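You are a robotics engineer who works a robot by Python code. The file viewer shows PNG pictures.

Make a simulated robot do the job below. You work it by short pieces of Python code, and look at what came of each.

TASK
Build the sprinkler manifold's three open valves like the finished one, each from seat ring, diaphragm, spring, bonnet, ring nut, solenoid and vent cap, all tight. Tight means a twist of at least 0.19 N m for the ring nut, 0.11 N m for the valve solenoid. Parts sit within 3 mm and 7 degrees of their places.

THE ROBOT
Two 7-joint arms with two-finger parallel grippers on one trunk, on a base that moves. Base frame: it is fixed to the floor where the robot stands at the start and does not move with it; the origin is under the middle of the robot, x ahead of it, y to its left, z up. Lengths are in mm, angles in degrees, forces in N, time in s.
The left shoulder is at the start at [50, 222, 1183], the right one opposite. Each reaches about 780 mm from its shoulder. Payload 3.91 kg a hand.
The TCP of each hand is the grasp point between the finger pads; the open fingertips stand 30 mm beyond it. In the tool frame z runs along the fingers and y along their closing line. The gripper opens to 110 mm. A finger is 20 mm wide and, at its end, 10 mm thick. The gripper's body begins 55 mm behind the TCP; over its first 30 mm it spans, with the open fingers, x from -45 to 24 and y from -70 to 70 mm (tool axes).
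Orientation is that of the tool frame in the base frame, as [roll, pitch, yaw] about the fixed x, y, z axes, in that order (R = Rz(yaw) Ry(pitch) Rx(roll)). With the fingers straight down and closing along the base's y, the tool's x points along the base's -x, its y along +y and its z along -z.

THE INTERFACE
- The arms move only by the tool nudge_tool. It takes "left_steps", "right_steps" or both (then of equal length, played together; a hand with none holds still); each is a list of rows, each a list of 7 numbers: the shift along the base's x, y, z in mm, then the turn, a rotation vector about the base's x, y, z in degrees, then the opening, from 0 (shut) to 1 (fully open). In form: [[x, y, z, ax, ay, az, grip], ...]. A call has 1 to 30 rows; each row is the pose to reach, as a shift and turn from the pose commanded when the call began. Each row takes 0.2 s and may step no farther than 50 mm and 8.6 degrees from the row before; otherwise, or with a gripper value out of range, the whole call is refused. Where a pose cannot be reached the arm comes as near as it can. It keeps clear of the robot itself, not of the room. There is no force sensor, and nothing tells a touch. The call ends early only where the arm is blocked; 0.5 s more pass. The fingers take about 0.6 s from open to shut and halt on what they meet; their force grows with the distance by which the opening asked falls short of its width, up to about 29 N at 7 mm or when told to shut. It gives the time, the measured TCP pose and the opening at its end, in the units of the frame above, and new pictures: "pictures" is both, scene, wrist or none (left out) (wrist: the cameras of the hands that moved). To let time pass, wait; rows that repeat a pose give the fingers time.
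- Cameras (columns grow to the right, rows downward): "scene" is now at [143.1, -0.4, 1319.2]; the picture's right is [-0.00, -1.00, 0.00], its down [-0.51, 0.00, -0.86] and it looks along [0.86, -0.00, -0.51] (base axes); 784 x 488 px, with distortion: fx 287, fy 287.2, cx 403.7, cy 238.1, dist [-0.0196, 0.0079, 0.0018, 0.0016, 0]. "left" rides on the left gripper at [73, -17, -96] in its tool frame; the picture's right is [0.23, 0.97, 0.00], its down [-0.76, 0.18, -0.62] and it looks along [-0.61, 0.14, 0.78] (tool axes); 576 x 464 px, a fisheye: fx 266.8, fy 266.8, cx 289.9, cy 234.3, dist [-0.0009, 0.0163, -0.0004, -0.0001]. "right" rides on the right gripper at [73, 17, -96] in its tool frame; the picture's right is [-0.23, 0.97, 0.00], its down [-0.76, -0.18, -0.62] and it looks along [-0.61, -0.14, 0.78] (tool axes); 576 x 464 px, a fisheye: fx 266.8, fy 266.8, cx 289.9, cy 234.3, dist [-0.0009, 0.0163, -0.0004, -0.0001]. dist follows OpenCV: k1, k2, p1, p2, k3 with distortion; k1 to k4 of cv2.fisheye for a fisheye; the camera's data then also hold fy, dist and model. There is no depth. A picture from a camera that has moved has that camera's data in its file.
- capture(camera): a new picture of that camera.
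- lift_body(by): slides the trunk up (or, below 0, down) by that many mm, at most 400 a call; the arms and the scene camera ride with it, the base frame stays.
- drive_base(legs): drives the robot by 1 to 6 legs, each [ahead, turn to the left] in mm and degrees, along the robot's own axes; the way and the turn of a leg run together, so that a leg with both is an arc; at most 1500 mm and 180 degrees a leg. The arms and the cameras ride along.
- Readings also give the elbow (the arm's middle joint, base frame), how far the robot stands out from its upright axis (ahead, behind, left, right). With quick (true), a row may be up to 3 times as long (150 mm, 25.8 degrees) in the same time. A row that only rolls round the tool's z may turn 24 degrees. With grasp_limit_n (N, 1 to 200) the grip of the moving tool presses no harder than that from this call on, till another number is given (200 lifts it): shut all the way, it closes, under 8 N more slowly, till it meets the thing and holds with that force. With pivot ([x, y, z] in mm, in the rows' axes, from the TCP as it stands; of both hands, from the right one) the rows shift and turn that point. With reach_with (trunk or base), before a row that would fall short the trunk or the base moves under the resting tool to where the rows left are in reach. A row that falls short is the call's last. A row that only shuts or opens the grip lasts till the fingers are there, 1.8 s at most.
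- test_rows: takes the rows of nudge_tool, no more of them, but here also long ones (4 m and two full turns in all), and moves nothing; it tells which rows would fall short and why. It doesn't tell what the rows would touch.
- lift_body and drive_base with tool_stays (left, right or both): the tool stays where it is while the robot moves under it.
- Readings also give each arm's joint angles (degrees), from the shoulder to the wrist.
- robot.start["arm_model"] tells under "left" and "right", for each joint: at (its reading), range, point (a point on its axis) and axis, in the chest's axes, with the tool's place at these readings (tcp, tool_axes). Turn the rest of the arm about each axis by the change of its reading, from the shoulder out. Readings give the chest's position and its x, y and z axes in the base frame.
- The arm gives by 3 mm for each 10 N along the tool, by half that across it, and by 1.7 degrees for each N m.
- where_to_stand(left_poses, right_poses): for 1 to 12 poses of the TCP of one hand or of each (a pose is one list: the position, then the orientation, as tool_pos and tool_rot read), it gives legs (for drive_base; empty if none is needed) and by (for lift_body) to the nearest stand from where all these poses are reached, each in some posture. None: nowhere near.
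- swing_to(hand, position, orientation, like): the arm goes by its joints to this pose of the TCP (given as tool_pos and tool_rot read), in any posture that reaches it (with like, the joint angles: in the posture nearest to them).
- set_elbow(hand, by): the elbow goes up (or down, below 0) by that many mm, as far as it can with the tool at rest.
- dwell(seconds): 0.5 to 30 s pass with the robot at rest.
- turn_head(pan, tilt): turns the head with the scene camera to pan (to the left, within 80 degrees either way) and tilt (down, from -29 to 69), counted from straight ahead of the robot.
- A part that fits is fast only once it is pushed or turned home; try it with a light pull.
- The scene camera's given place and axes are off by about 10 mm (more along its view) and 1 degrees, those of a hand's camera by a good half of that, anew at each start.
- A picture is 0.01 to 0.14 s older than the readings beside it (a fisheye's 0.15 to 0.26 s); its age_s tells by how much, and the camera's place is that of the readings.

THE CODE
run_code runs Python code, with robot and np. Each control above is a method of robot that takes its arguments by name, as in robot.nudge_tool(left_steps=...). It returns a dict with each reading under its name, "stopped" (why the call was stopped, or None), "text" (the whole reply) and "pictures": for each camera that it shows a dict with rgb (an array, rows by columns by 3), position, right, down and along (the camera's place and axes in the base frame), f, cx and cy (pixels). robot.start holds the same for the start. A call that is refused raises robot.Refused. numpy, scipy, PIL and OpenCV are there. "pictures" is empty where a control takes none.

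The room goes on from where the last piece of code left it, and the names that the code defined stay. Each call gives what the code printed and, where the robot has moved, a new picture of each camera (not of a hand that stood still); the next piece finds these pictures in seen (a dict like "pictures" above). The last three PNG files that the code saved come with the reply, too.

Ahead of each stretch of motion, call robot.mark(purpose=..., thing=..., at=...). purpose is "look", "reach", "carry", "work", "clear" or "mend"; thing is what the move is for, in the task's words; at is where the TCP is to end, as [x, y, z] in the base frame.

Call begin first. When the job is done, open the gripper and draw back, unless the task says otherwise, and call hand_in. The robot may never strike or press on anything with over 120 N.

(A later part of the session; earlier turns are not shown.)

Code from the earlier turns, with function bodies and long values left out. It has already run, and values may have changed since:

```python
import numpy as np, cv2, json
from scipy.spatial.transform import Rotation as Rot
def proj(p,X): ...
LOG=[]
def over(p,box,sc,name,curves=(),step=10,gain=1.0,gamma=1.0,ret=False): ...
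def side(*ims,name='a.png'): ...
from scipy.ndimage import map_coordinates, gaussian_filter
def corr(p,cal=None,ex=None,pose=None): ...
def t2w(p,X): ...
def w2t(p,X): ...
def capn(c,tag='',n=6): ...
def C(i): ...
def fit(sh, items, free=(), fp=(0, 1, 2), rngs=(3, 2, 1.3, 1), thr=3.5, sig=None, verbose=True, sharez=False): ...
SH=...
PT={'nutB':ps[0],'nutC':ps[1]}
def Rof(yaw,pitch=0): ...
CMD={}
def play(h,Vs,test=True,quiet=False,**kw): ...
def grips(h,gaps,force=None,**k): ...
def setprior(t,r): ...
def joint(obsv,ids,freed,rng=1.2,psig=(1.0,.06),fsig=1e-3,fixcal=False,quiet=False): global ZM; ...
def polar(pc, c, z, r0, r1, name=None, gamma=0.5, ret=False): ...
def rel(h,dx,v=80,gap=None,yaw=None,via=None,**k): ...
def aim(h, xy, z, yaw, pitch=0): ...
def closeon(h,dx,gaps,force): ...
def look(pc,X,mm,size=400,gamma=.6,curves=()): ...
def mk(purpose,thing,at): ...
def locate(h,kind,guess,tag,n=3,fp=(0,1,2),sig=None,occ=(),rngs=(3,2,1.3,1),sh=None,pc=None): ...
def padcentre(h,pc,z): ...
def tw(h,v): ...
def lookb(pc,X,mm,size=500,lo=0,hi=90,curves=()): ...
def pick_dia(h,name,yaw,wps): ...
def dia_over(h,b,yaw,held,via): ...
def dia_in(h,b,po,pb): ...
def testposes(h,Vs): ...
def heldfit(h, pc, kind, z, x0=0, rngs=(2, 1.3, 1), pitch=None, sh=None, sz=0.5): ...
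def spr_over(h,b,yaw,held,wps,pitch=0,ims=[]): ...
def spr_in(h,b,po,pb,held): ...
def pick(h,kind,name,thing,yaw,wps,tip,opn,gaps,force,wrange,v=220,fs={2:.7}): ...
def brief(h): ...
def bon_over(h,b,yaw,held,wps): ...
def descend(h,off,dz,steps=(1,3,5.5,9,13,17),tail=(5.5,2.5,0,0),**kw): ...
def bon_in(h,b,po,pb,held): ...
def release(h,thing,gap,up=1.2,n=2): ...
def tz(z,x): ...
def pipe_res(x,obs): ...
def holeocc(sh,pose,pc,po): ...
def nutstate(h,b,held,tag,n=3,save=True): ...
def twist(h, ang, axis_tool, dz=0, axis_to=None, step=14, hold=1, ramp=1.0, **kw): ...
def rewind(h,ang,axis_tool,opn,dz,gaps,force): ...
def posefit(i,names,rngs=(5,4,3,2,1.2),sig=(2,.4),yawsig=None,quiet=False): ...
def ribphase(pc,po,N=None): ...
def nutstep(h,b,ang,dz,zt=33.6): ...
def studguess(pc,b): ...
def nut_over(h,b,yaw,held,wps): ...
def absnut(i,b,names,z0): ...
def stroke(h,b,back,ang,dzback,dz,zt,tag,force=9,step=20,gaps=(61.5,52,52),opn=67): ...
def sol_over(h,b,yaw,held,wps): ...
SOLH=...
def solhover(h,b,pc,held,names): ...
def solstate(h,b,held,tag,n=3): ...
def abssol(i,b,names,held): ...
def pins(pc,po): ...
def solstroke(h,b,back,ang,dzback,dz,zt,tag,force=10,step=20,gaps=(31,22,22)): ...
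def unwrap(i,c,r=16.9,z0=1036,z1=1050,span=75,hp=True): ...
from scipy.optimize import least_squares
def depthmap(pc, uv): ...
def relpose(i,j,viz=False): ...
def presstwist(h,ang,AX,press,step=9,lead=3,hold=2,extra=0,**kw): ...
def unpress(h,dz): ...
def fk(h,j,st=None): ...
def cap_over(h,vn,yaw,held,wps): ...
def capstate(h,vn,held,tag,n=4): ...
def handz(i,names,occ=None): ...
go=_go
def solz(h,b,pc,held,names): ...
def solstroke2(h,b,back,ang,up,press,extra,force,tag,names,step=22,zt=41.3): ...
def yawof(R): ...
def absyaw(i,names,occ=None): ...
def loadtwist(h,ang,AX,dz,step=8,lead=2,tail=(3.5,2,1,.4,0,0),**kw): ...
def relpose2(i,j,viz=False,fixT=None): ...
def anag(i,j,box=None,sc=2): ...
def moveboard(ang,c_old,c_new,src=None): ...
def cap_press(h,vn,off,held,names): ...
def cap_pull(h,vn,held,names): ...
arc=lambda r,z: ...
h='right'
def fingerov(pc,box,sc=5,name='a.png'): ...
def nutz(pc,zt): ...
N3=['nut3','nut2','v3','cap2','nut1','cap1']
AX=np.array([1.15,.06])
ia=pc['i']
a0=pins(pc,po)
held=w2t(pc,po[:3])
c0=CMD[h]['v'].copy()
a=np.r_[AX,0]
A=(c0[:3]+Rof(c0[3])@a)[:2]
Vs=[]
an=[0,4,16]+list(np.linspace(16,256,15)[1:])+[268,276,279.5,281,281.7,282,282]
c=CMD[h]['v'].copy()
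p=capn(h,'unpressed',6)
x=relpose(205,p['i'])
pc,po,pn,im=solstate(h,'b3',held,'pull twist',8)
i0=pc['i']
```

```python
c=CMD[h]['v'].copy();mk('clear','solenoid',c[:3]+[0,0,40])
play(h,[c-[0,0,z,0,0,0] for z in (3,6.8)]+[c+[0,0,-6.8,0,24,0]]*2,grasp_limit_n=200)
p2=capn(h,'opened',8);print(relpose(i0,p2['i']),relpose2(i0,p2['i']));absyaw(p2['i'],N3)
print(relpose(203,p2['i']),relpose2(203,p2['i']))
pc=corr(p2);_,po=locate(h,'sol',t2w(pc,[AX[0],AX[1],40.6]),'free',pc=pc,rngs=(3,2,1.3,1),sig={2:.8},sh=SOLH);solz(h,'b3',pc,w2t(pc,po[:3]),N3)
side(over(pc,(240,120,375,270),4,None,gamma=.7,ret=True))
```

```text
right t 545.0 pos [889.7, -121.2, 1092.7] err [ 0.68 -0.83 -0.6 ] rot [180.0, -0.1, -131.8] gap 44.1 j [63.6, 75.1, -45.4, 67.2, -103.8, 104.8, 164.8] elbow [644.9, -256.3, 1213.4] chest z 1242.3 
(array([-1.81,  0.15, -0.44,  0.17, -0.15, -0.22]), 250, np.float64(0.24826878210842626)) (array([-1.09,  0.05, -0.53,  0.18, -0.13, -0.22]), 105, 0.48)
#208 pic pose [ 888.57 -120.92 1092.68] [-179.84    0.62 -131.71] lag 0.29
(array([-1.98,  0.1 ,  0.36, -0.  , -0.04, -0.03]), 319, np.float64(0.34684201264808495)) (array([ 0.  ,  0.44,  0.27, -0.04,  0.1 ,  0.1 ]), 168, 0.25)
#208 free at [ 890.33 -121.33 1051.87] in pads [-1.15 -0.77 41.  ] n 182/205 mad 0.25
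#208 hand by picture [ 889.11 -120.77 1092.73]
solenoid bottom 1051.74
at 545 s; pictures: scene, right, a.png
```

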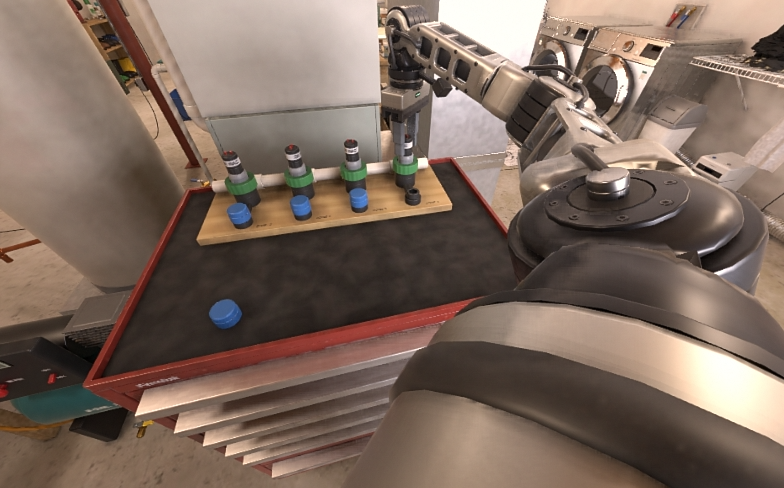

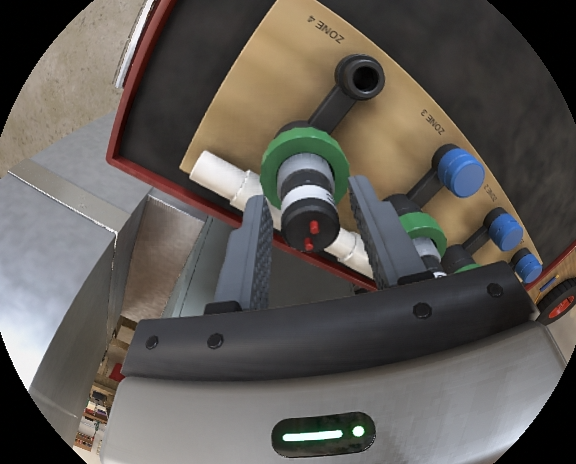

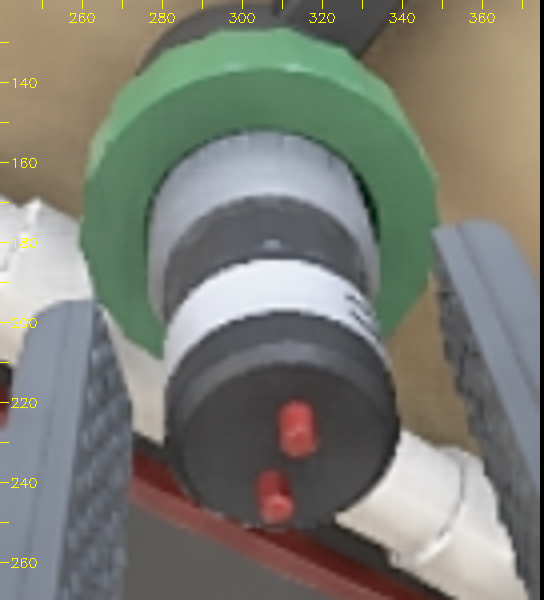

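```python
mk('work','solenoid',CMD[h]['v'][:3])
c0=CMD[h]['v'].copy();a=np.r_[AX,0];A=(c0[:3]+Rof(c0[3])@a)[:2]+[1.2,.2]
def at(yaw,gap,dz=0,dxy=(0,0)):
    v=c0.copy();v[3]=yaw;v[:2]=A-(Rof(yaw)@a)[:2]+dxy;v[2]+=dz;v[4]=gap;return v
play(h,[at(-127,40),at(-112,37),at(-92,37),at(-77,37),at(-72,37),at(-73.5,35),at(-74,33)],quiet=True)
grips(h,[31,20,20],29)
sd=np.array([-.9,.43])*2.2
play(h,[at(-74,20,-6*f,sd*f) for f in(.5,1,1,1)])
pA=capn(h,'wedged',8)
play(h,[at(y,20,-6,sd) for y in(-74.7,-76,-77.3,-78.3,-78.8,-79,-79)])
pB=capn(h,'wedged 5',8)
x=relpose(pA['i'],pB['i']);x2=relpose2(pA['i'],pB['i']);print(x,x2,yawof(corr(pA)['Rt']),yawof(corr(pB)['Rt']))
absyaw(pA['i'],N3);absyaw(pB['i'],N3)
side(over(C(pA['i']),(240,120,375,270),4,None,gamma=.7,ret=True),over(C(pB['i']),(240,120,375,270),4,None,gamma=.7,ret=True))
```

```text
right t 547.9 pos [890.3, -119.2, 1092.3] err [ 1.16  0.66 -1.  ] rot [179.9, -0.1, -74.0] gap 27.3 j [64.6, 75.1, -46.9, 67.1, -103.4, 104.4, 107.1] elbow [647.1, -252.9, 1215.7] chest z 1242.2 
right t 548.8 pos [887.9, -119.8, 1094.1] err [ 0.74 -0.89  6.8 ] rot [-179.5, -0.2, -74.0] gap 27.2 j [64.0, 75.7, -46.8, 68.0, -103.0, 103.8, 107.7] elbow [641.7, -256.8, 1219.2] chest z 1242.3 
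right t 550.3 pos [889.2, -118.8, 1092.9] err [1.94 0.1  5.6 ] rot [-179.8, 0.0, -78.9] gap 27.2 j [64.1, 75.3, -46.6, 67.4, -103.3, 104.1, 112.1] elbow [645.1, -257.8, 1216.4] chest z 1241.9 
(array([ 1.26,  0.63, -1.64, -0.31,  0.26, -0.15]), 72, np.float64(6.9228355352072235)) (array([ 0.2 , -0.24,  0.55, -0.16,  0.09, -0.09]), 31, 3.9) [-179.57   -0.15  -74.1 ] [-179.82   -0.    -78.91]
#209 pic pose [ 887.96 -119.6  1091.28] [-179.56    0.06  -74.08] lag 4.92
#210 pic pose [ 888.37 -119.86 1090.88] [-179.69    0.15  -78.63] lag 0.37
at 550 s; pictures: scene, right, a.png
```

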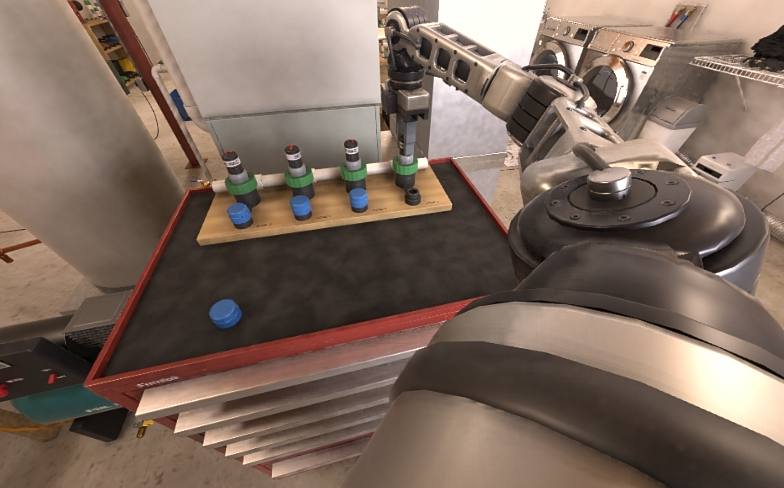

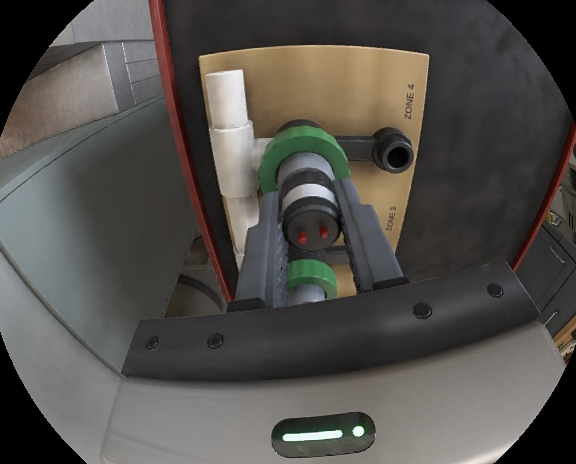

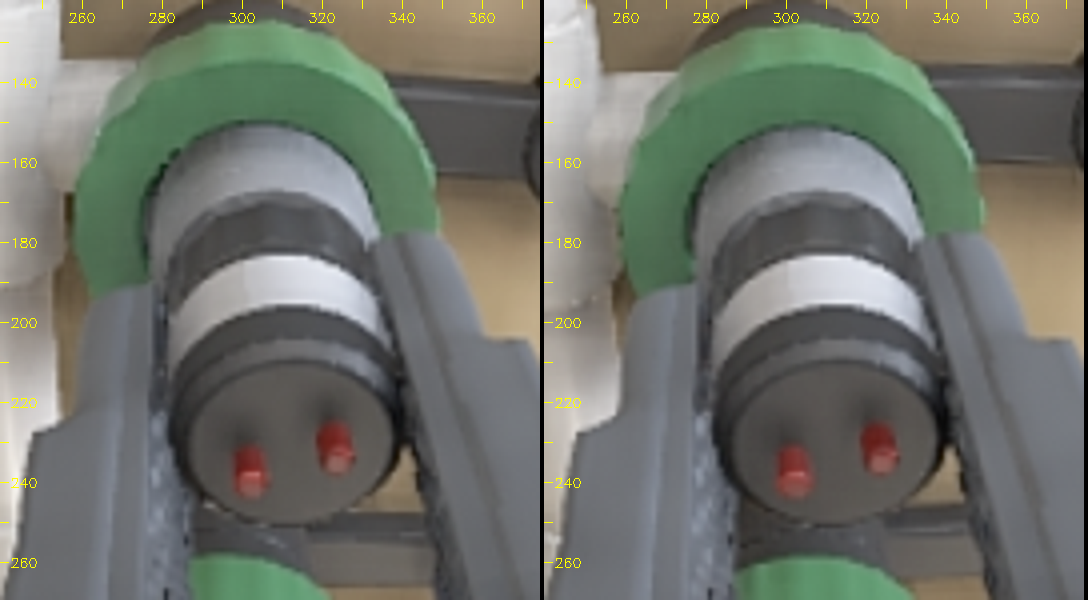

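```python
def relpose3(i,j,x0):
    a=corr(LOG[i]);b=corr(LOG[j]);nz=lambda p:(lambda g:np.clip(128+200*(np.log(g+8.)-gaussian_filter(np.log(g+8.),6)),0,255).astype(np.uint8))(cv2.cvtColor(p['rgb'],cv2.COLOR_RGB2GRAY))
    ga,gb=nz(a),nz(b);yy,xx=np.mgrid[:464,:576];m=(np.hypot(xx-290,yy-234)<275)
    cx=310 if a['cam']=='right' else 275
    m&=~((yy>250)&(xx<555)&(xx>100 if cx==310 else xx>15))&~((abs(xx-cx)<105)&(yy>110))
    pts=cv2.goodFeaturesToTrack(ga,500,.005,6,mask=m.astype(np.uint8));X=depthmap(a,pts[:,0].astype(float));T=a['T'];Rt=a['Rt']
    pj=lambda x,X:proj(corr(LOG[i],pose=(T+x[:3],Rot.from_rotvec(np.radians(x[3:])).as_matrix()@Rt)),X)
    g=pj(np.array(x0,float),X).astype(np.float32)[:,None]
    p2,st,_=cv2.calcOpticalFlowPyrLK(ga,gb,pts,g.copy(),winSize=(15,15),maxLevel=0,flags=cv2.OPTFLOW_USE_INITIAL_FLOW)
    p1,st2,_=cv2.calcOpticalFlowPyrLK(gb,ga,p2,pts.copy(),winSize=(15,15),maxLevel=0,flags=cv2.OPTFLOW_USE_INITIAL_FLOW)
    k=(st[:,0]>0)&(st2[:,0]>0)&(np.linalg.norm(p1-pts,axis=2)[:,0]<.2)&(np.linalg.norm(p2-g,axis=2)[:,0]<4);w=p2[k,0].astype(float);X=X[k]
    r=least_squares(lambda x:(pj(x,X)-w).ravel(),np.array(x0,float),loss='cauchy',f_scale=.2);e=np.hypot(*(pj(r.x,X)-w).T)
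    return np.round(r.x,2),int(k.sum()),round(float(np.median(e)),2)
for y0 in(-4.4,-4.7,-5): print(relpose3(209,210,[0,0,0,0,0,y0]))
```

```text
(array([ 0.98, -0.02, -0.65, -0.09,  0.38, -4.43]), 55, 0.45)
(array([ 1.  , -0.01, -0.65, -0.09,  0.39, -4.43]), 56, 0.47)
(array([ 1.01, -0.08, -0.63, -0.07,  0.38, -4.45]), 49, 0.45)
at 550 s; pictures: none, as the robot has not moved
```

```python
play(h,[at(y,20,-6,sd) for y in(-82,-89,-97,-105,-113,-119,-122,-123.3,-123.8,-124,-124)])
pC=capn(h,'wedged 50',8);absyaw(pC['i'],N3)
mk('clear','solenoid',CMD[h]['v'][:3]+[0,0,50])
play(h,[at(-124,20,-3,sd*.5),at(-124,20),at(-124,46),at(-124,46)],grasp_limit_n=200)
pD=capn(h,'opened',8);absyaw(pD['i'],N3);print(relpose3(pC['i'],pD['i'],[0]*6),relpose2(pC['i'],pD['i']))
pc=corr(pD);_,po=locate(h,'sol',t2w(pc,[AX[0],AX[1],40.6]),'free',pc=pc,rngs=(3,2,1.3,1),sig={2:.8},sh=SOLH);solz(h,'b3',pc,w2t(pc,po[:3]),N3)
```

```text
right t 552.6 pos [889.7, -119.0, 1092.9] err [1.58 0.12 5.6 ] rot [-179.6, 0.2, -123.9] gap 27.2 j [62.7, 75.1, -44.6, 67.5, -104.1, 104.3, 157.0] elbow [642.8, -256.8, 1213.8] chest z 1242.0 
#211 pic pose [ 888.42 -120.39 1091.58] [-179.48    0.75 -123.55] lag 0.45
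right t 553.7 pos [891.9, -120.0, 1091.9] err [ 1.8   0.06 -1.4 ] rot [-179.8, 0.0, -123.9] gap 46.5 j [63.1, 74.8, -44.6, 67.0, -104.4, 104.8, 156.9] elbow [645.4, -255.0, 1214.3] chest z 1241.3 
#212 pic pose [ 889.59 -120.47 1092.24] [-179.44    0.58 -123.99] lag 0.01
(array([ 0.96, -0.09,  0.17, -0.04, -0.01, -0.4 ]), 312, 0.22) (array([ 1.29, -0.13,  0.17, -0.02, -0.06, -0.36]), 104, 0.49)
#212 free at [ 890.68 -121.07 1052.19] in pads [ 0.33  0.41 39.77] n 187/207 mad 0.25
#212 hand by picture [ 890.41 -120.32 1091.76]
solenoid bottom 1051.99
at 554 s; pictures: scene, right
```

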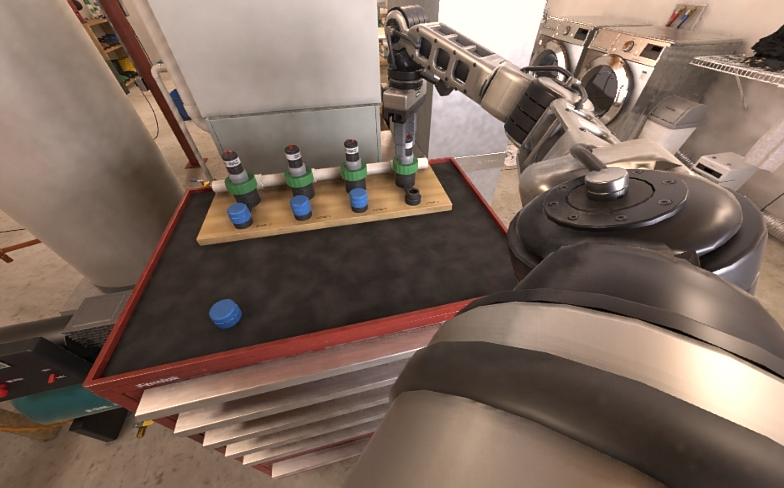

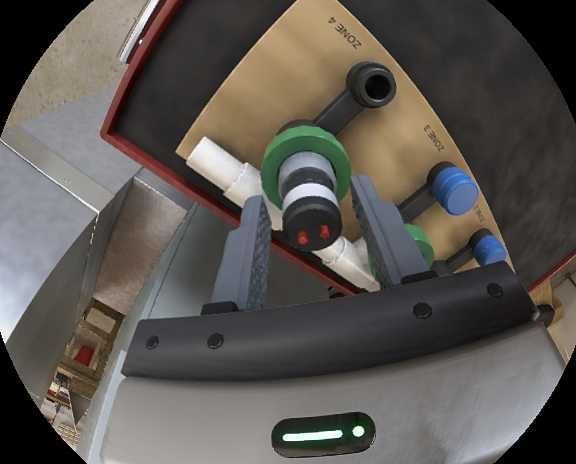

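```python
c=CMD[h]['v']
heldcap=pick(h,'cap','capA','vent cap',8,[(c[0],c[1],1146,-122,50,0,150),(800,-55,1140,-92,52),(625,185,1075,4,52)],8,52,[45,40.5,31,31,31],8,(33,38.8))
print(heldcap)
```

```text
right t 558.6 pos [600.6, 223.5, 995.4] err [ 2.49  0.85 -0.12] rot [179.8, 0.0, 8.0] gap 51.3 j [72.9, 35.8, -78.5, 99.3, -103.4, 93.7, 99.0] elbow [666.3, -56.5, 1172.8] chest z 1241.7 
#213 capA pre at [600.05 223.26 955.56] in pads [-1.19 -0.04 39.54] n 132/161 mad 0.25
right t 560.4 pos [597.4, 223.1, 995.5] err [ 0.12  0.53 -0.02] rot [179.8, 0.0, 8.0] gap 37.5 j [72.8, 35.7, -78.5, 99.5, -103.4, 93.7, 99.3] elbow [666.3, -56.5, 1172.8] chest z 1241.7 
#214 capA held at [598.06 223.92 955.44] in pads [-1.06 -0.75 39.78] n 82/126 mad 0.31
[ 0.17 -0.67 39.78]
at 560 s; pictures: scene, right, a.png
```

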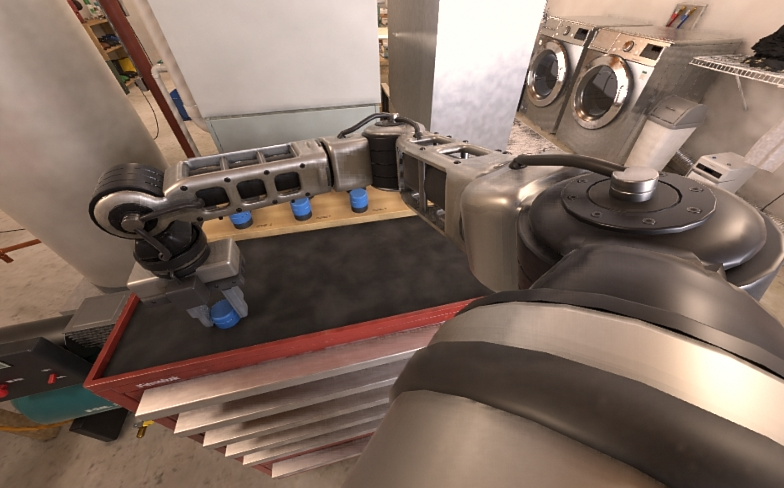

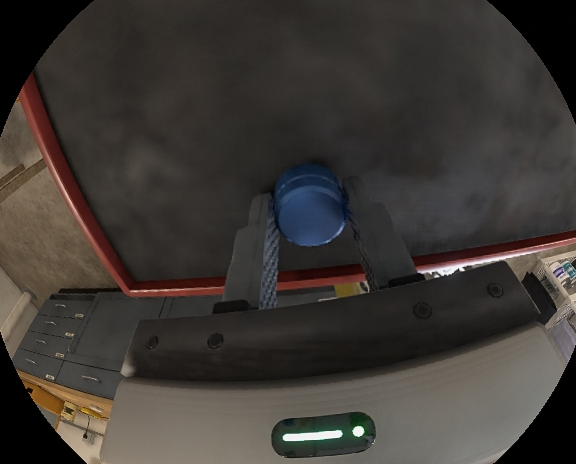

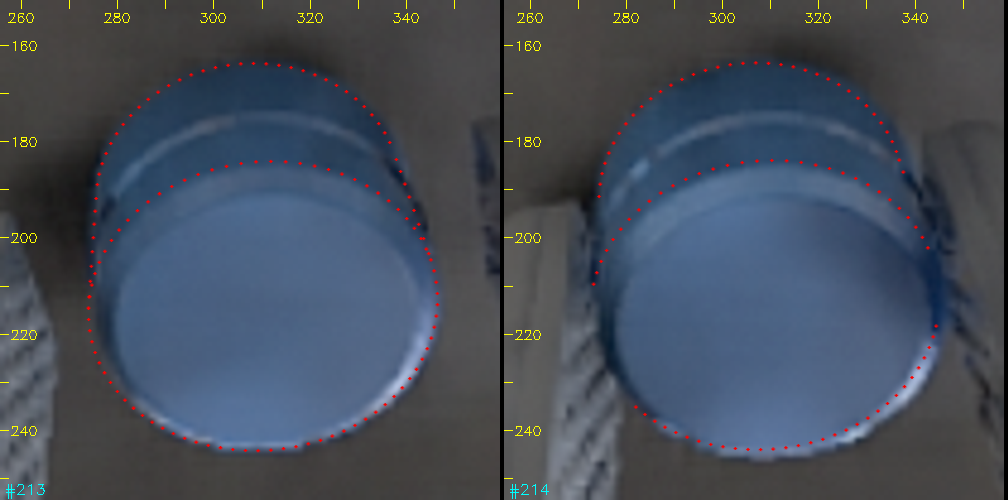

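```python
heldcap=np.array([1.15,-.05,37.8]);c=CMD[h]['v']
PT['v3o']=PT['v3'].copy();PT['v3'][:2]-=[1.0,0]
pc,po,pv=cap_over(h,'v3',180,heldcap,[(c[0]+6,c[1]-8,1060,20,31),(785,-95,1072,175,31)])
PT['v3']=PT['v3o'].copy()
NV3=['cap2','nut2','cap1','nut1','cap0']
T=handz(pc['i'],NV3)
_,po=locate(h,'cap',t2w(pc,heldcap),'cap',pc=pc,rngs=(1.5,1,1),sig={2:.1});oc=[(po,18.6,po[2]-.3,po[2]+24)]
_,pv=locate(h,'vent',np.r_[pv[:2],1000.5+pc['T'][2]-T[2]],'vent',pc=pc,sig={2:.15},rngs=(2,1.3,1),occ=oc);print('offset',pv[:3]-po[:3],CMD[h]['v'])
```

```text
right t 566.1 pos [817.1, -121.5, 1050.3] err [1.39 0.89 0.  ] rot [-179.9, 0.3, 179.7] gap 37.5 j [69.1, 91.1, -69.9, 92.3, -89.8, 89.1, -133.2] elbow [605.4, -317.6, 1243.9] chest z 1241.7 
#215 cap over v3 at [ 816.23 -121.86 1012.27] in pads [ 0.12 -0.05 37.87] n 88/123 mad 0.25
#215 v3 at [ 816.06 -120.71 1000.4 ] in pads [ 0.36  1.13 49.74] n 100/111 mad 0.13
offset [ -0.17   1.15 -11.87]
#215 hand by picture [ 816.17 -122.79 1049.43]
#215 cap at [ 816.18 -121.88 1012.34] in pads [ 0.18 -0.07 37.81] n 88/123 mad 0.25
#215 vent at [ 815.81 -120.71 1001.18] in pads [ 0.6   1.13 48.96] n 97/109 mad 0.13
offset [ -0.37   1.17 -11.16] [ 815.71 -122.39 1050.3   180.     31.      0.  ]
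at 566 s; pictures: scene, right, a.png
```

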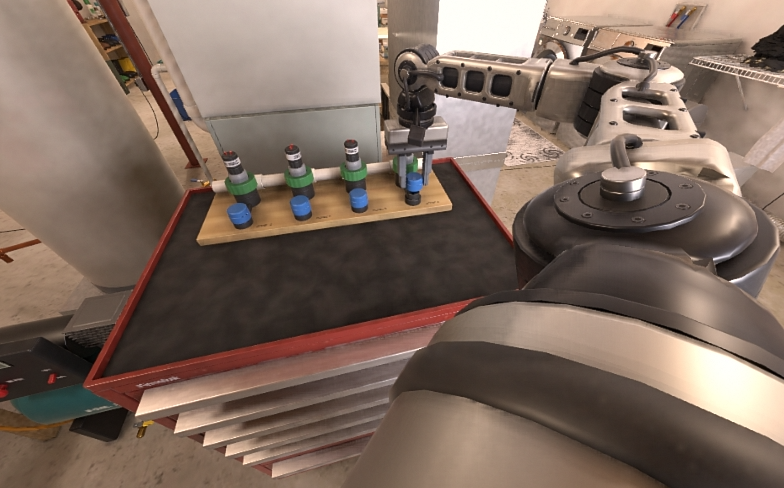

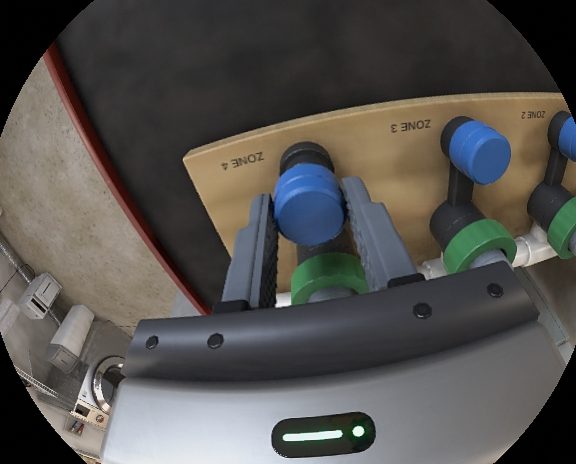

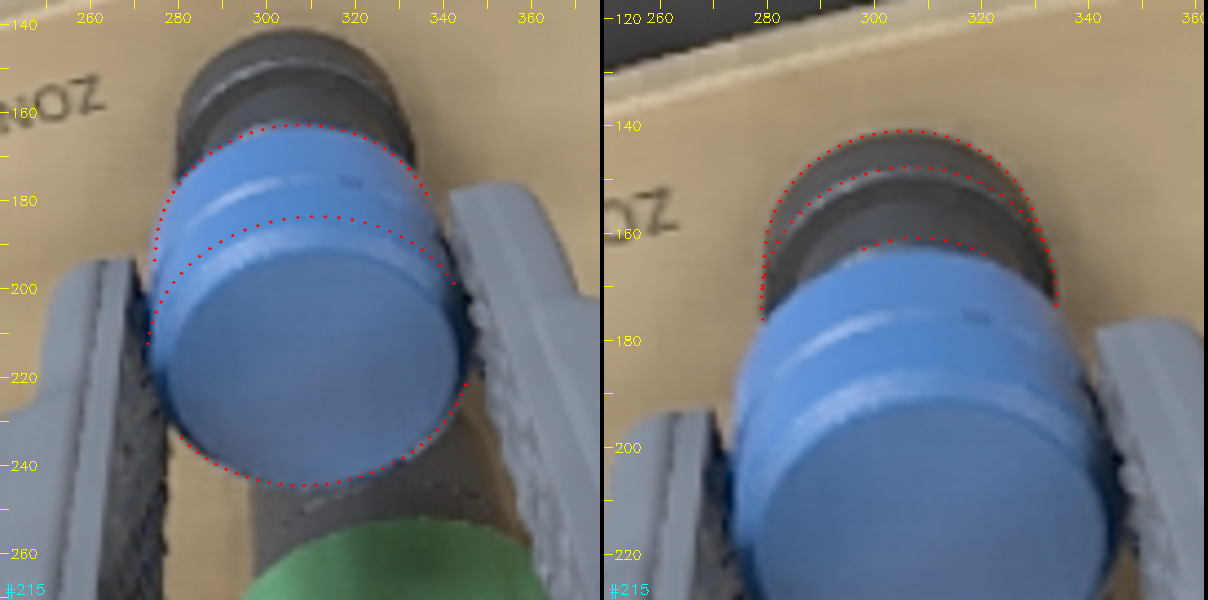

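```python
mk('work','vent cap',CMD[h]['v'][:3]-[0,0,23])
pc,po,pv=cap_press(h,'v3',(-.3,1.15),heldcap,NV3)
```

```text
right t 568.4 pos [816.5, -120.1, 1025.8] err [1.09 1.14 6.  ] rot [180.0, 0.5, -179.8] gap 36.9 j [66.4, 90.7, -71.7, 92.0, -90.2, 84.4, -133.5] elbow [605.9, -312.8, 1241.9] chest z 1242.4 
#216 cap press at [ 815.85 -120.37  988.2 ] in pads [ 0.08 -0.09 37.74] n 85/121 mad 0.25
#216 v3 at [ 815.73 -120.6  1000.7 ] in pads [ 0.09 -0.31 25.24] n 46/46 mad 0.13
vent-cap [-0.12 -0.22 12.5 ]
#216 hand by picture [ 815.7  -121.83 1025.78]
cap bottom 988.0364828064272
at 568 s; pictures: scene, right, a.png
```

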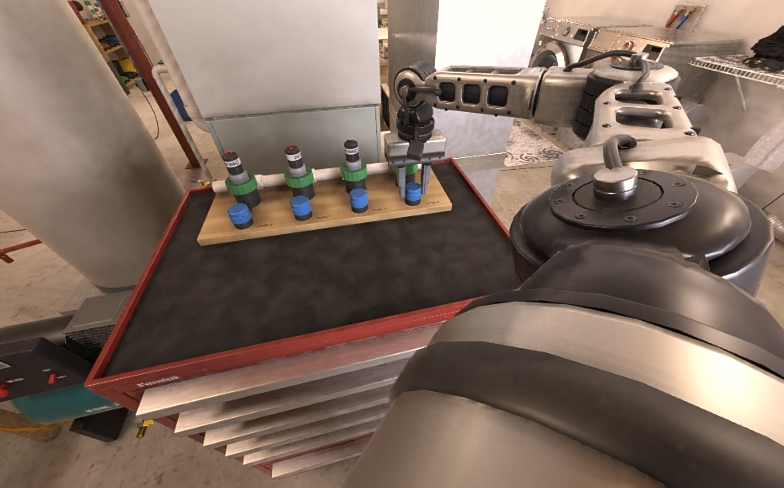

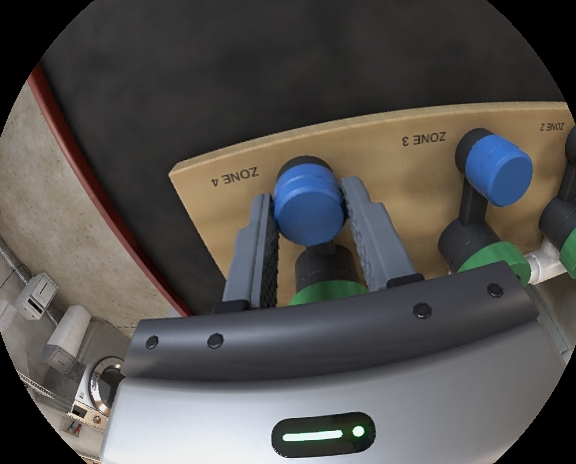

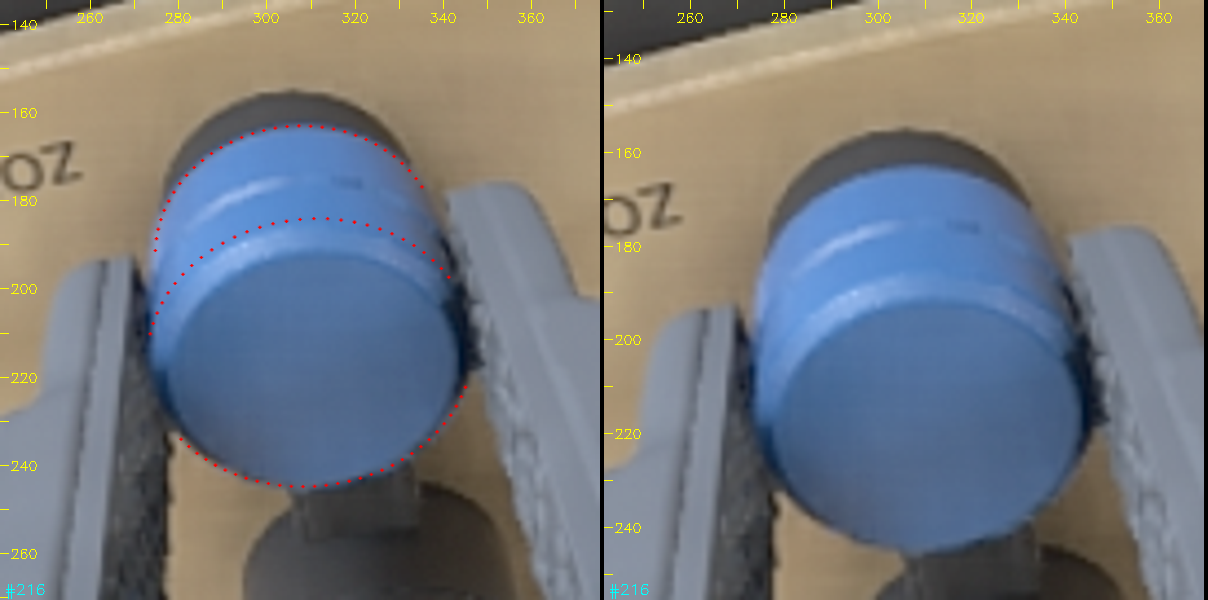

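```python
c=CMD[h]['v'].copy();mk('work','vent cap',c[:3]+[0,0,9])
play(h,[c+[0,0,z,0,0,0] for z in (4,7.5,9.4,9.4)])
pc,po,pv=capstate(h,'v3',heldcap,'cap pull');T=handz(pc['i'],NV3,[(PT[k],17.5,1030,1092) for k in('b1','b2','b3','nut0')]);print('cap bottom',T[2]-w2t(pc,po[:3])[2],CMD[h]['v'],relpose(216,pc['i']))
```

```text
right t 569.3 pos [816.6, -120.5, 1026.2] err [ 1.19  0.74 -3.  ] rot [-179.9, 0.4, -179.8] gap 36.9 j [66.4, 90.8, -71.5, 92.3, -90.2, 84.8, -133.3] elbow [607.2, -315.8, 1242.7] chest z 1240.9 
#217 cap pull at [ 816.01 -120.96  988.45] in pads [ 0.06 -0.08 37.74] n 85/121 mad 0.25
#217 v3 at [ 815.86 -120.83 1000.56] in pads [ 0.14  0.03 25.64] n 46/47 mad 0.12
vent-cap [-0.15  0.12 12.11]
#217 hand by picture [ 815.81 -122.11 1026.13]
cap bottom 988.3824111217912 [ 815.41 -121.24 1029.2   180.     29.      0.  ] (array([-0.05, -0.23,  0.29, -0.08,  0.03, -0.02]), 203, np.float64(0.2047043047104146))
at 569 s; pictures: scene, a.png
```

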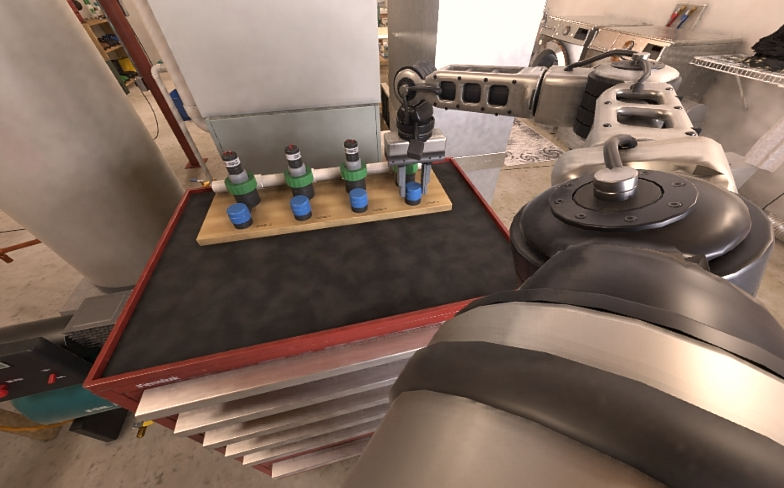

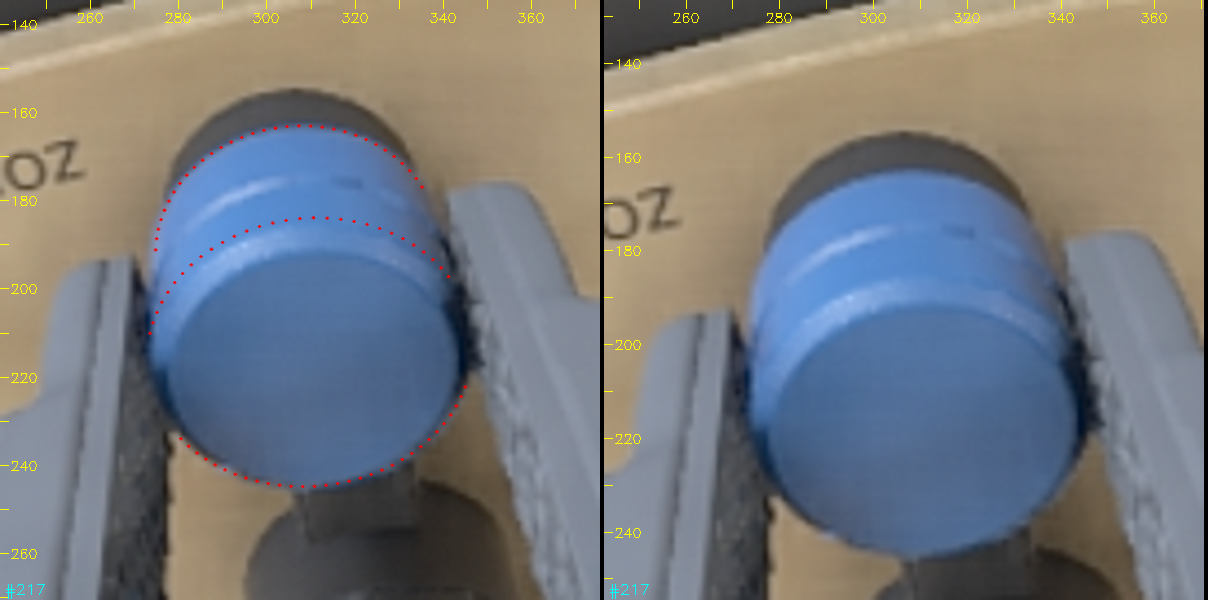

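```python
PT['cap3']=np.r_[PT['v3'][:2],989.5,0,0]
release(h,'vent cap',52,up=-1,n=2)
c=CMD[h]['v'];mk('clear','vent cap',[660,-10,1150])
go(h,[(c[0]-3,c[1],1080,180,56,0,150),(660,-10,1150,110,70)],v=240,ramp=2.5,hold=2)
pr=capn(h,'final',10);s=capn('scene','final',10)
over(corr(pr),(300,0,576,330),4,'a.png',gamma=.8,step=50)
over(corr(s),(190,120,470,260),5,'b.png',gamma=.8,step=50)
```

```text
right t 573.2 pos [662.0, -9.0, 1151.2] err [2.  1.  1.2] rot [-179.9, 0.2, 109.8] gap 68.8 j [84.7, 81.6, -63.3, 122.6, -78.6, 108.6, -22.0] elbow [631.3, -279.9, 1247.1] chest z 1240.9
at 573 s; pictures: scene, right, a.png, b.png
```

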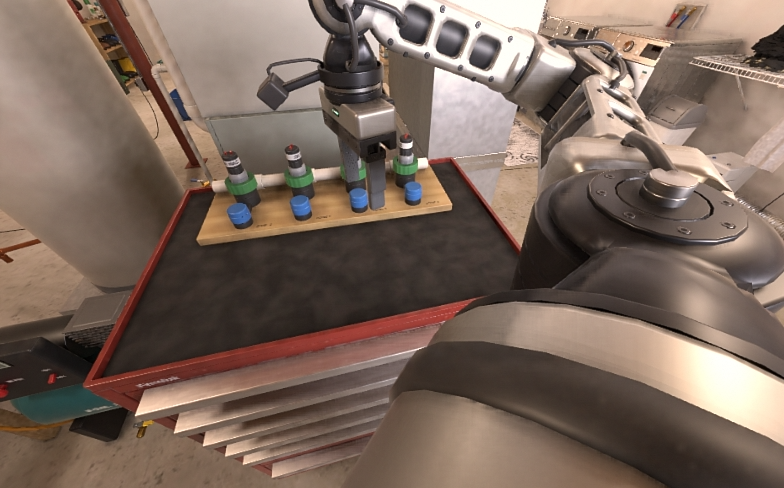

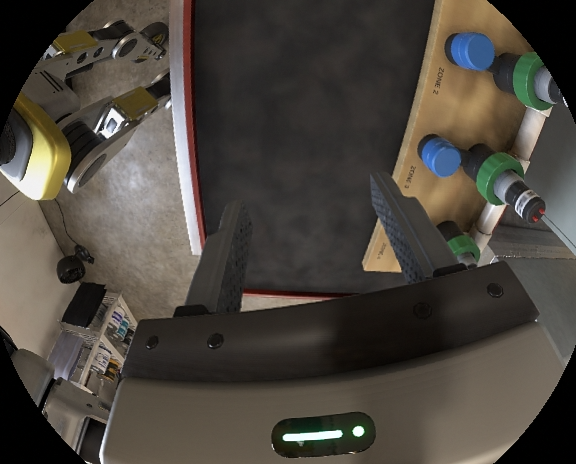

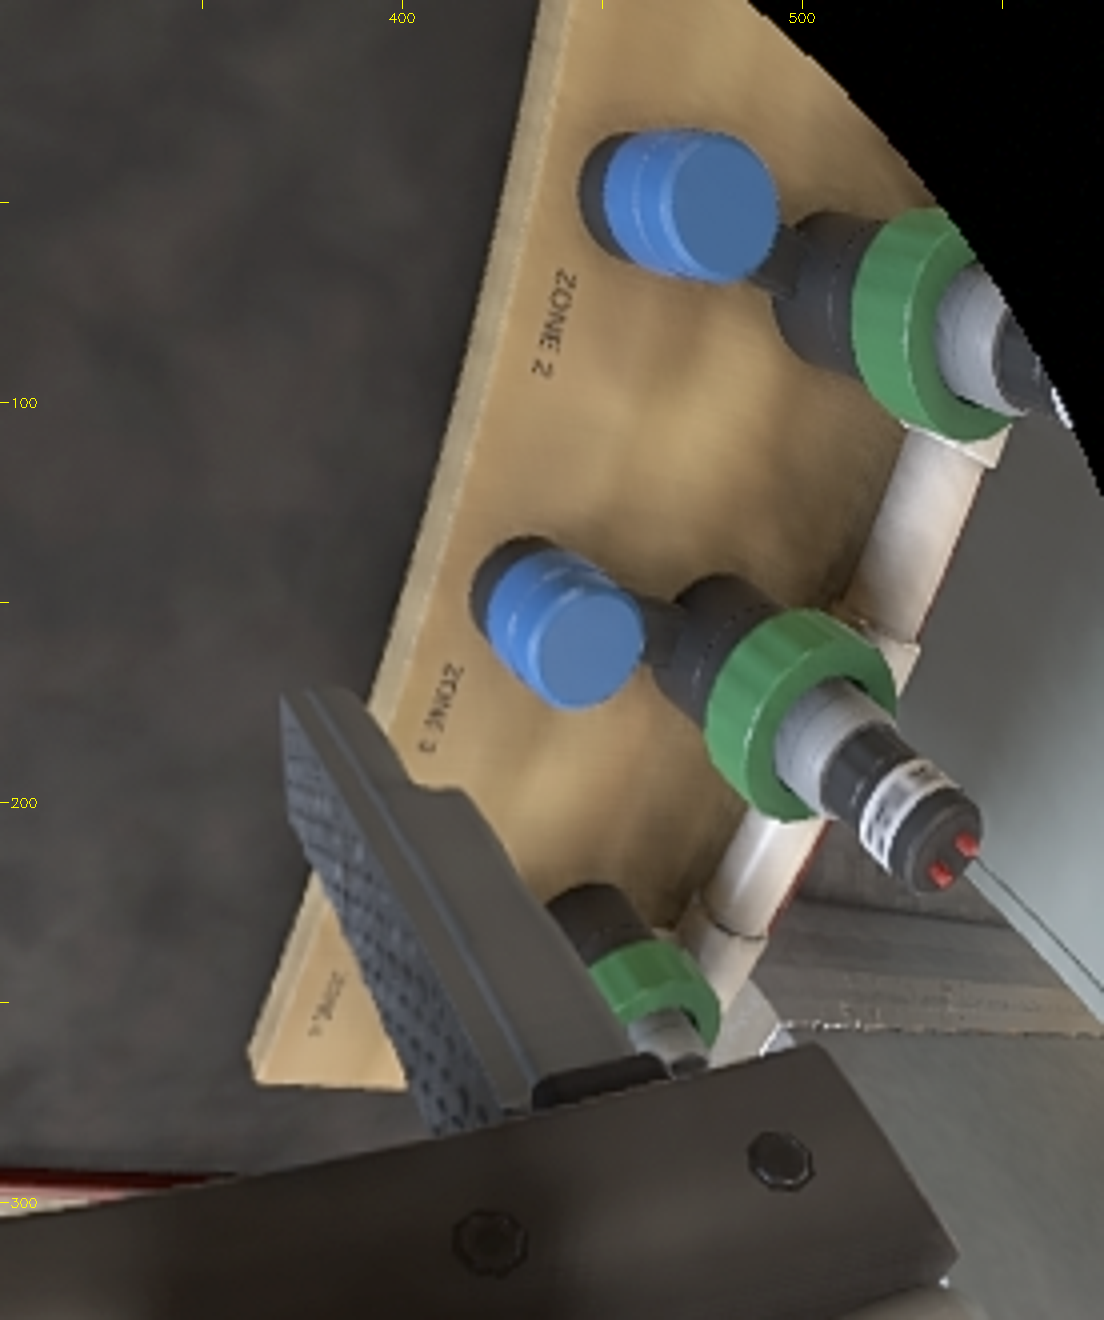

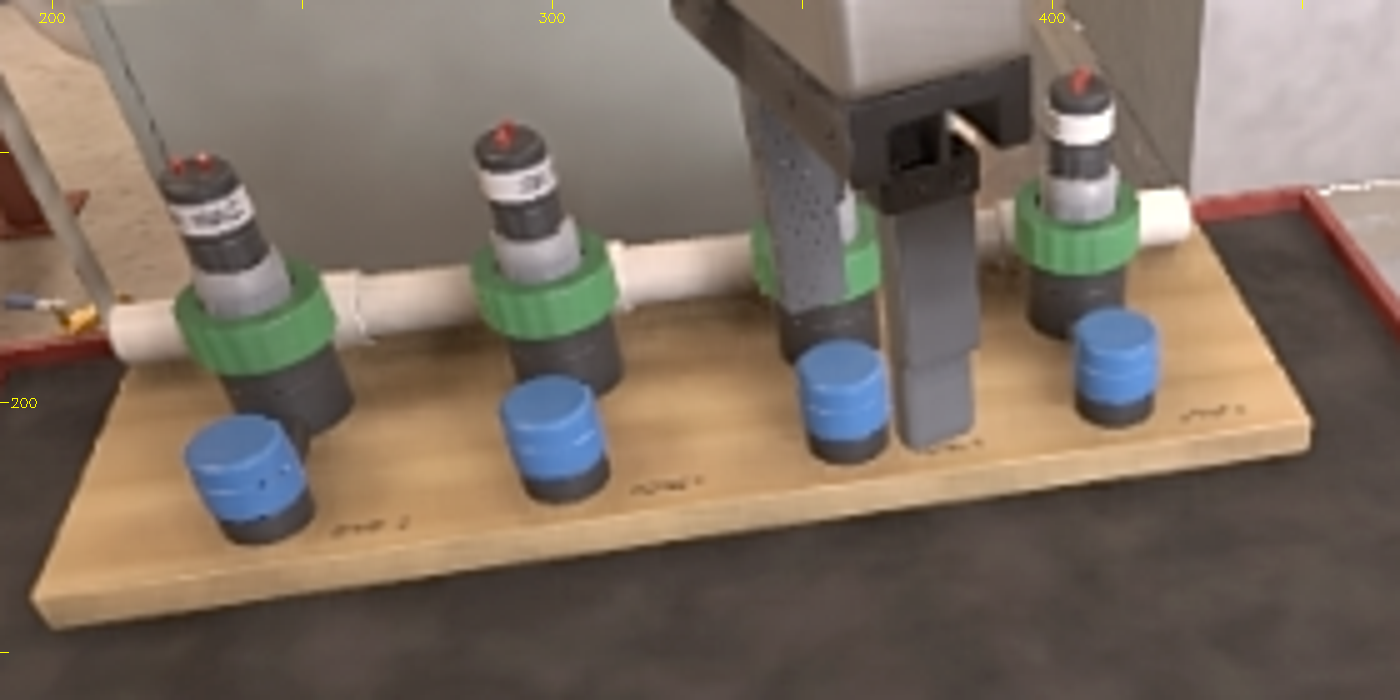

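```python
PT['v0']=np.r_[PT['cap0'][:2],1000.5,0,0];PT['b0']=np.r_[PT['nut0'][:2],PT['b1'][2],0,0]
def heights(i,ks):
    pc=corr(LOG[i])
    for k in ks:
        out=[]
        try:
            oc=[(PT['v%d'%k],18.8,988,1014)]
            d,pv=fit(SH['vent'],[dict(pose=PT['v%d'%k],views=[pc],occ=oc)],fp=(0,1,2),rngs=(2,1.3,1),sig={2:.05},verbose=False);pv=pv[0]
            d,pp=fit(SH['cap'],[dict(pose=np.r_[pv[:2],989.3],views=[pc])],fp=(0,1,2),rngs=(2,1.3,1),sig={0:.05,1:.3},verbose=False);out.append('cap %.1f'%pp[0][2])
            oc=[(PT['b%d'%k],29.3,1014,1036),(PT['v%d'%k],18.8,975,1014)]
            b=np.r_[pv[:2]+PT['b%d'%k][:2]-PT['v%d'%k][:2],0]
            d,pn=fit(SH['nut'],[dict(pose=np.r_[b[:2],1014.7],views=[pc],occ=[(b,17.5,1030,1092)])],fp=(0,1,2),rngs=(2,1.3,1),sig={0:.05,1:.5},verbose=False);out.append('nut %.1f'%pn[0][2])
            d,ps=fit(SH['sol'],[dict(pose=np.r_[b[:2],1052.4],views=[pc])],fp=(0,1,2),rngs=(2,1.3,1),sig={0:.05,1:.8},verbose=False);out.append('sol %.1f'%ps[0][2])
        except Exception as ex_: out.append(str(ex_)[:40])
        print('#%d valve %d'%(i,k),*out)
heights(s['i'],(0,1,3));heights(pr['i'],(1,2));heights(155,(0,1,2));heights(158,(1,2))
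```

```text
#219 valve 0 cap 989.4 nut 1014.6 sol 1052.0
#219 valve 1 cap 989.7 nut 1015.1 sol 1052.3
#219 valve 3 cap 989.2 nut 1015.2 sol 1052.4
#218 valve 1 cap 989.3 nut 1015.9 sol 1051.3
#218 valve 2 cap 989.7 nut 1015.6 sol 1053.7
#155 valve 0 cap 989.7 nut 1015.2 sol 1052.6
#155 valve 1 cap 989.6 nut 1015.4 sol 1052.7
#155 valve 2 cap 989.8 nut 1015.2 sol 1052.9
#158 valve 1 cap 989.5 nut 1015.3 sol 1052.2
#158 valve 2 cap 989.3 nut 1014.8 sol 1052.4
at 573 s; pictures: none, as the robot has not moved
```

Request:
hand_in()

```text
Handed in.
```

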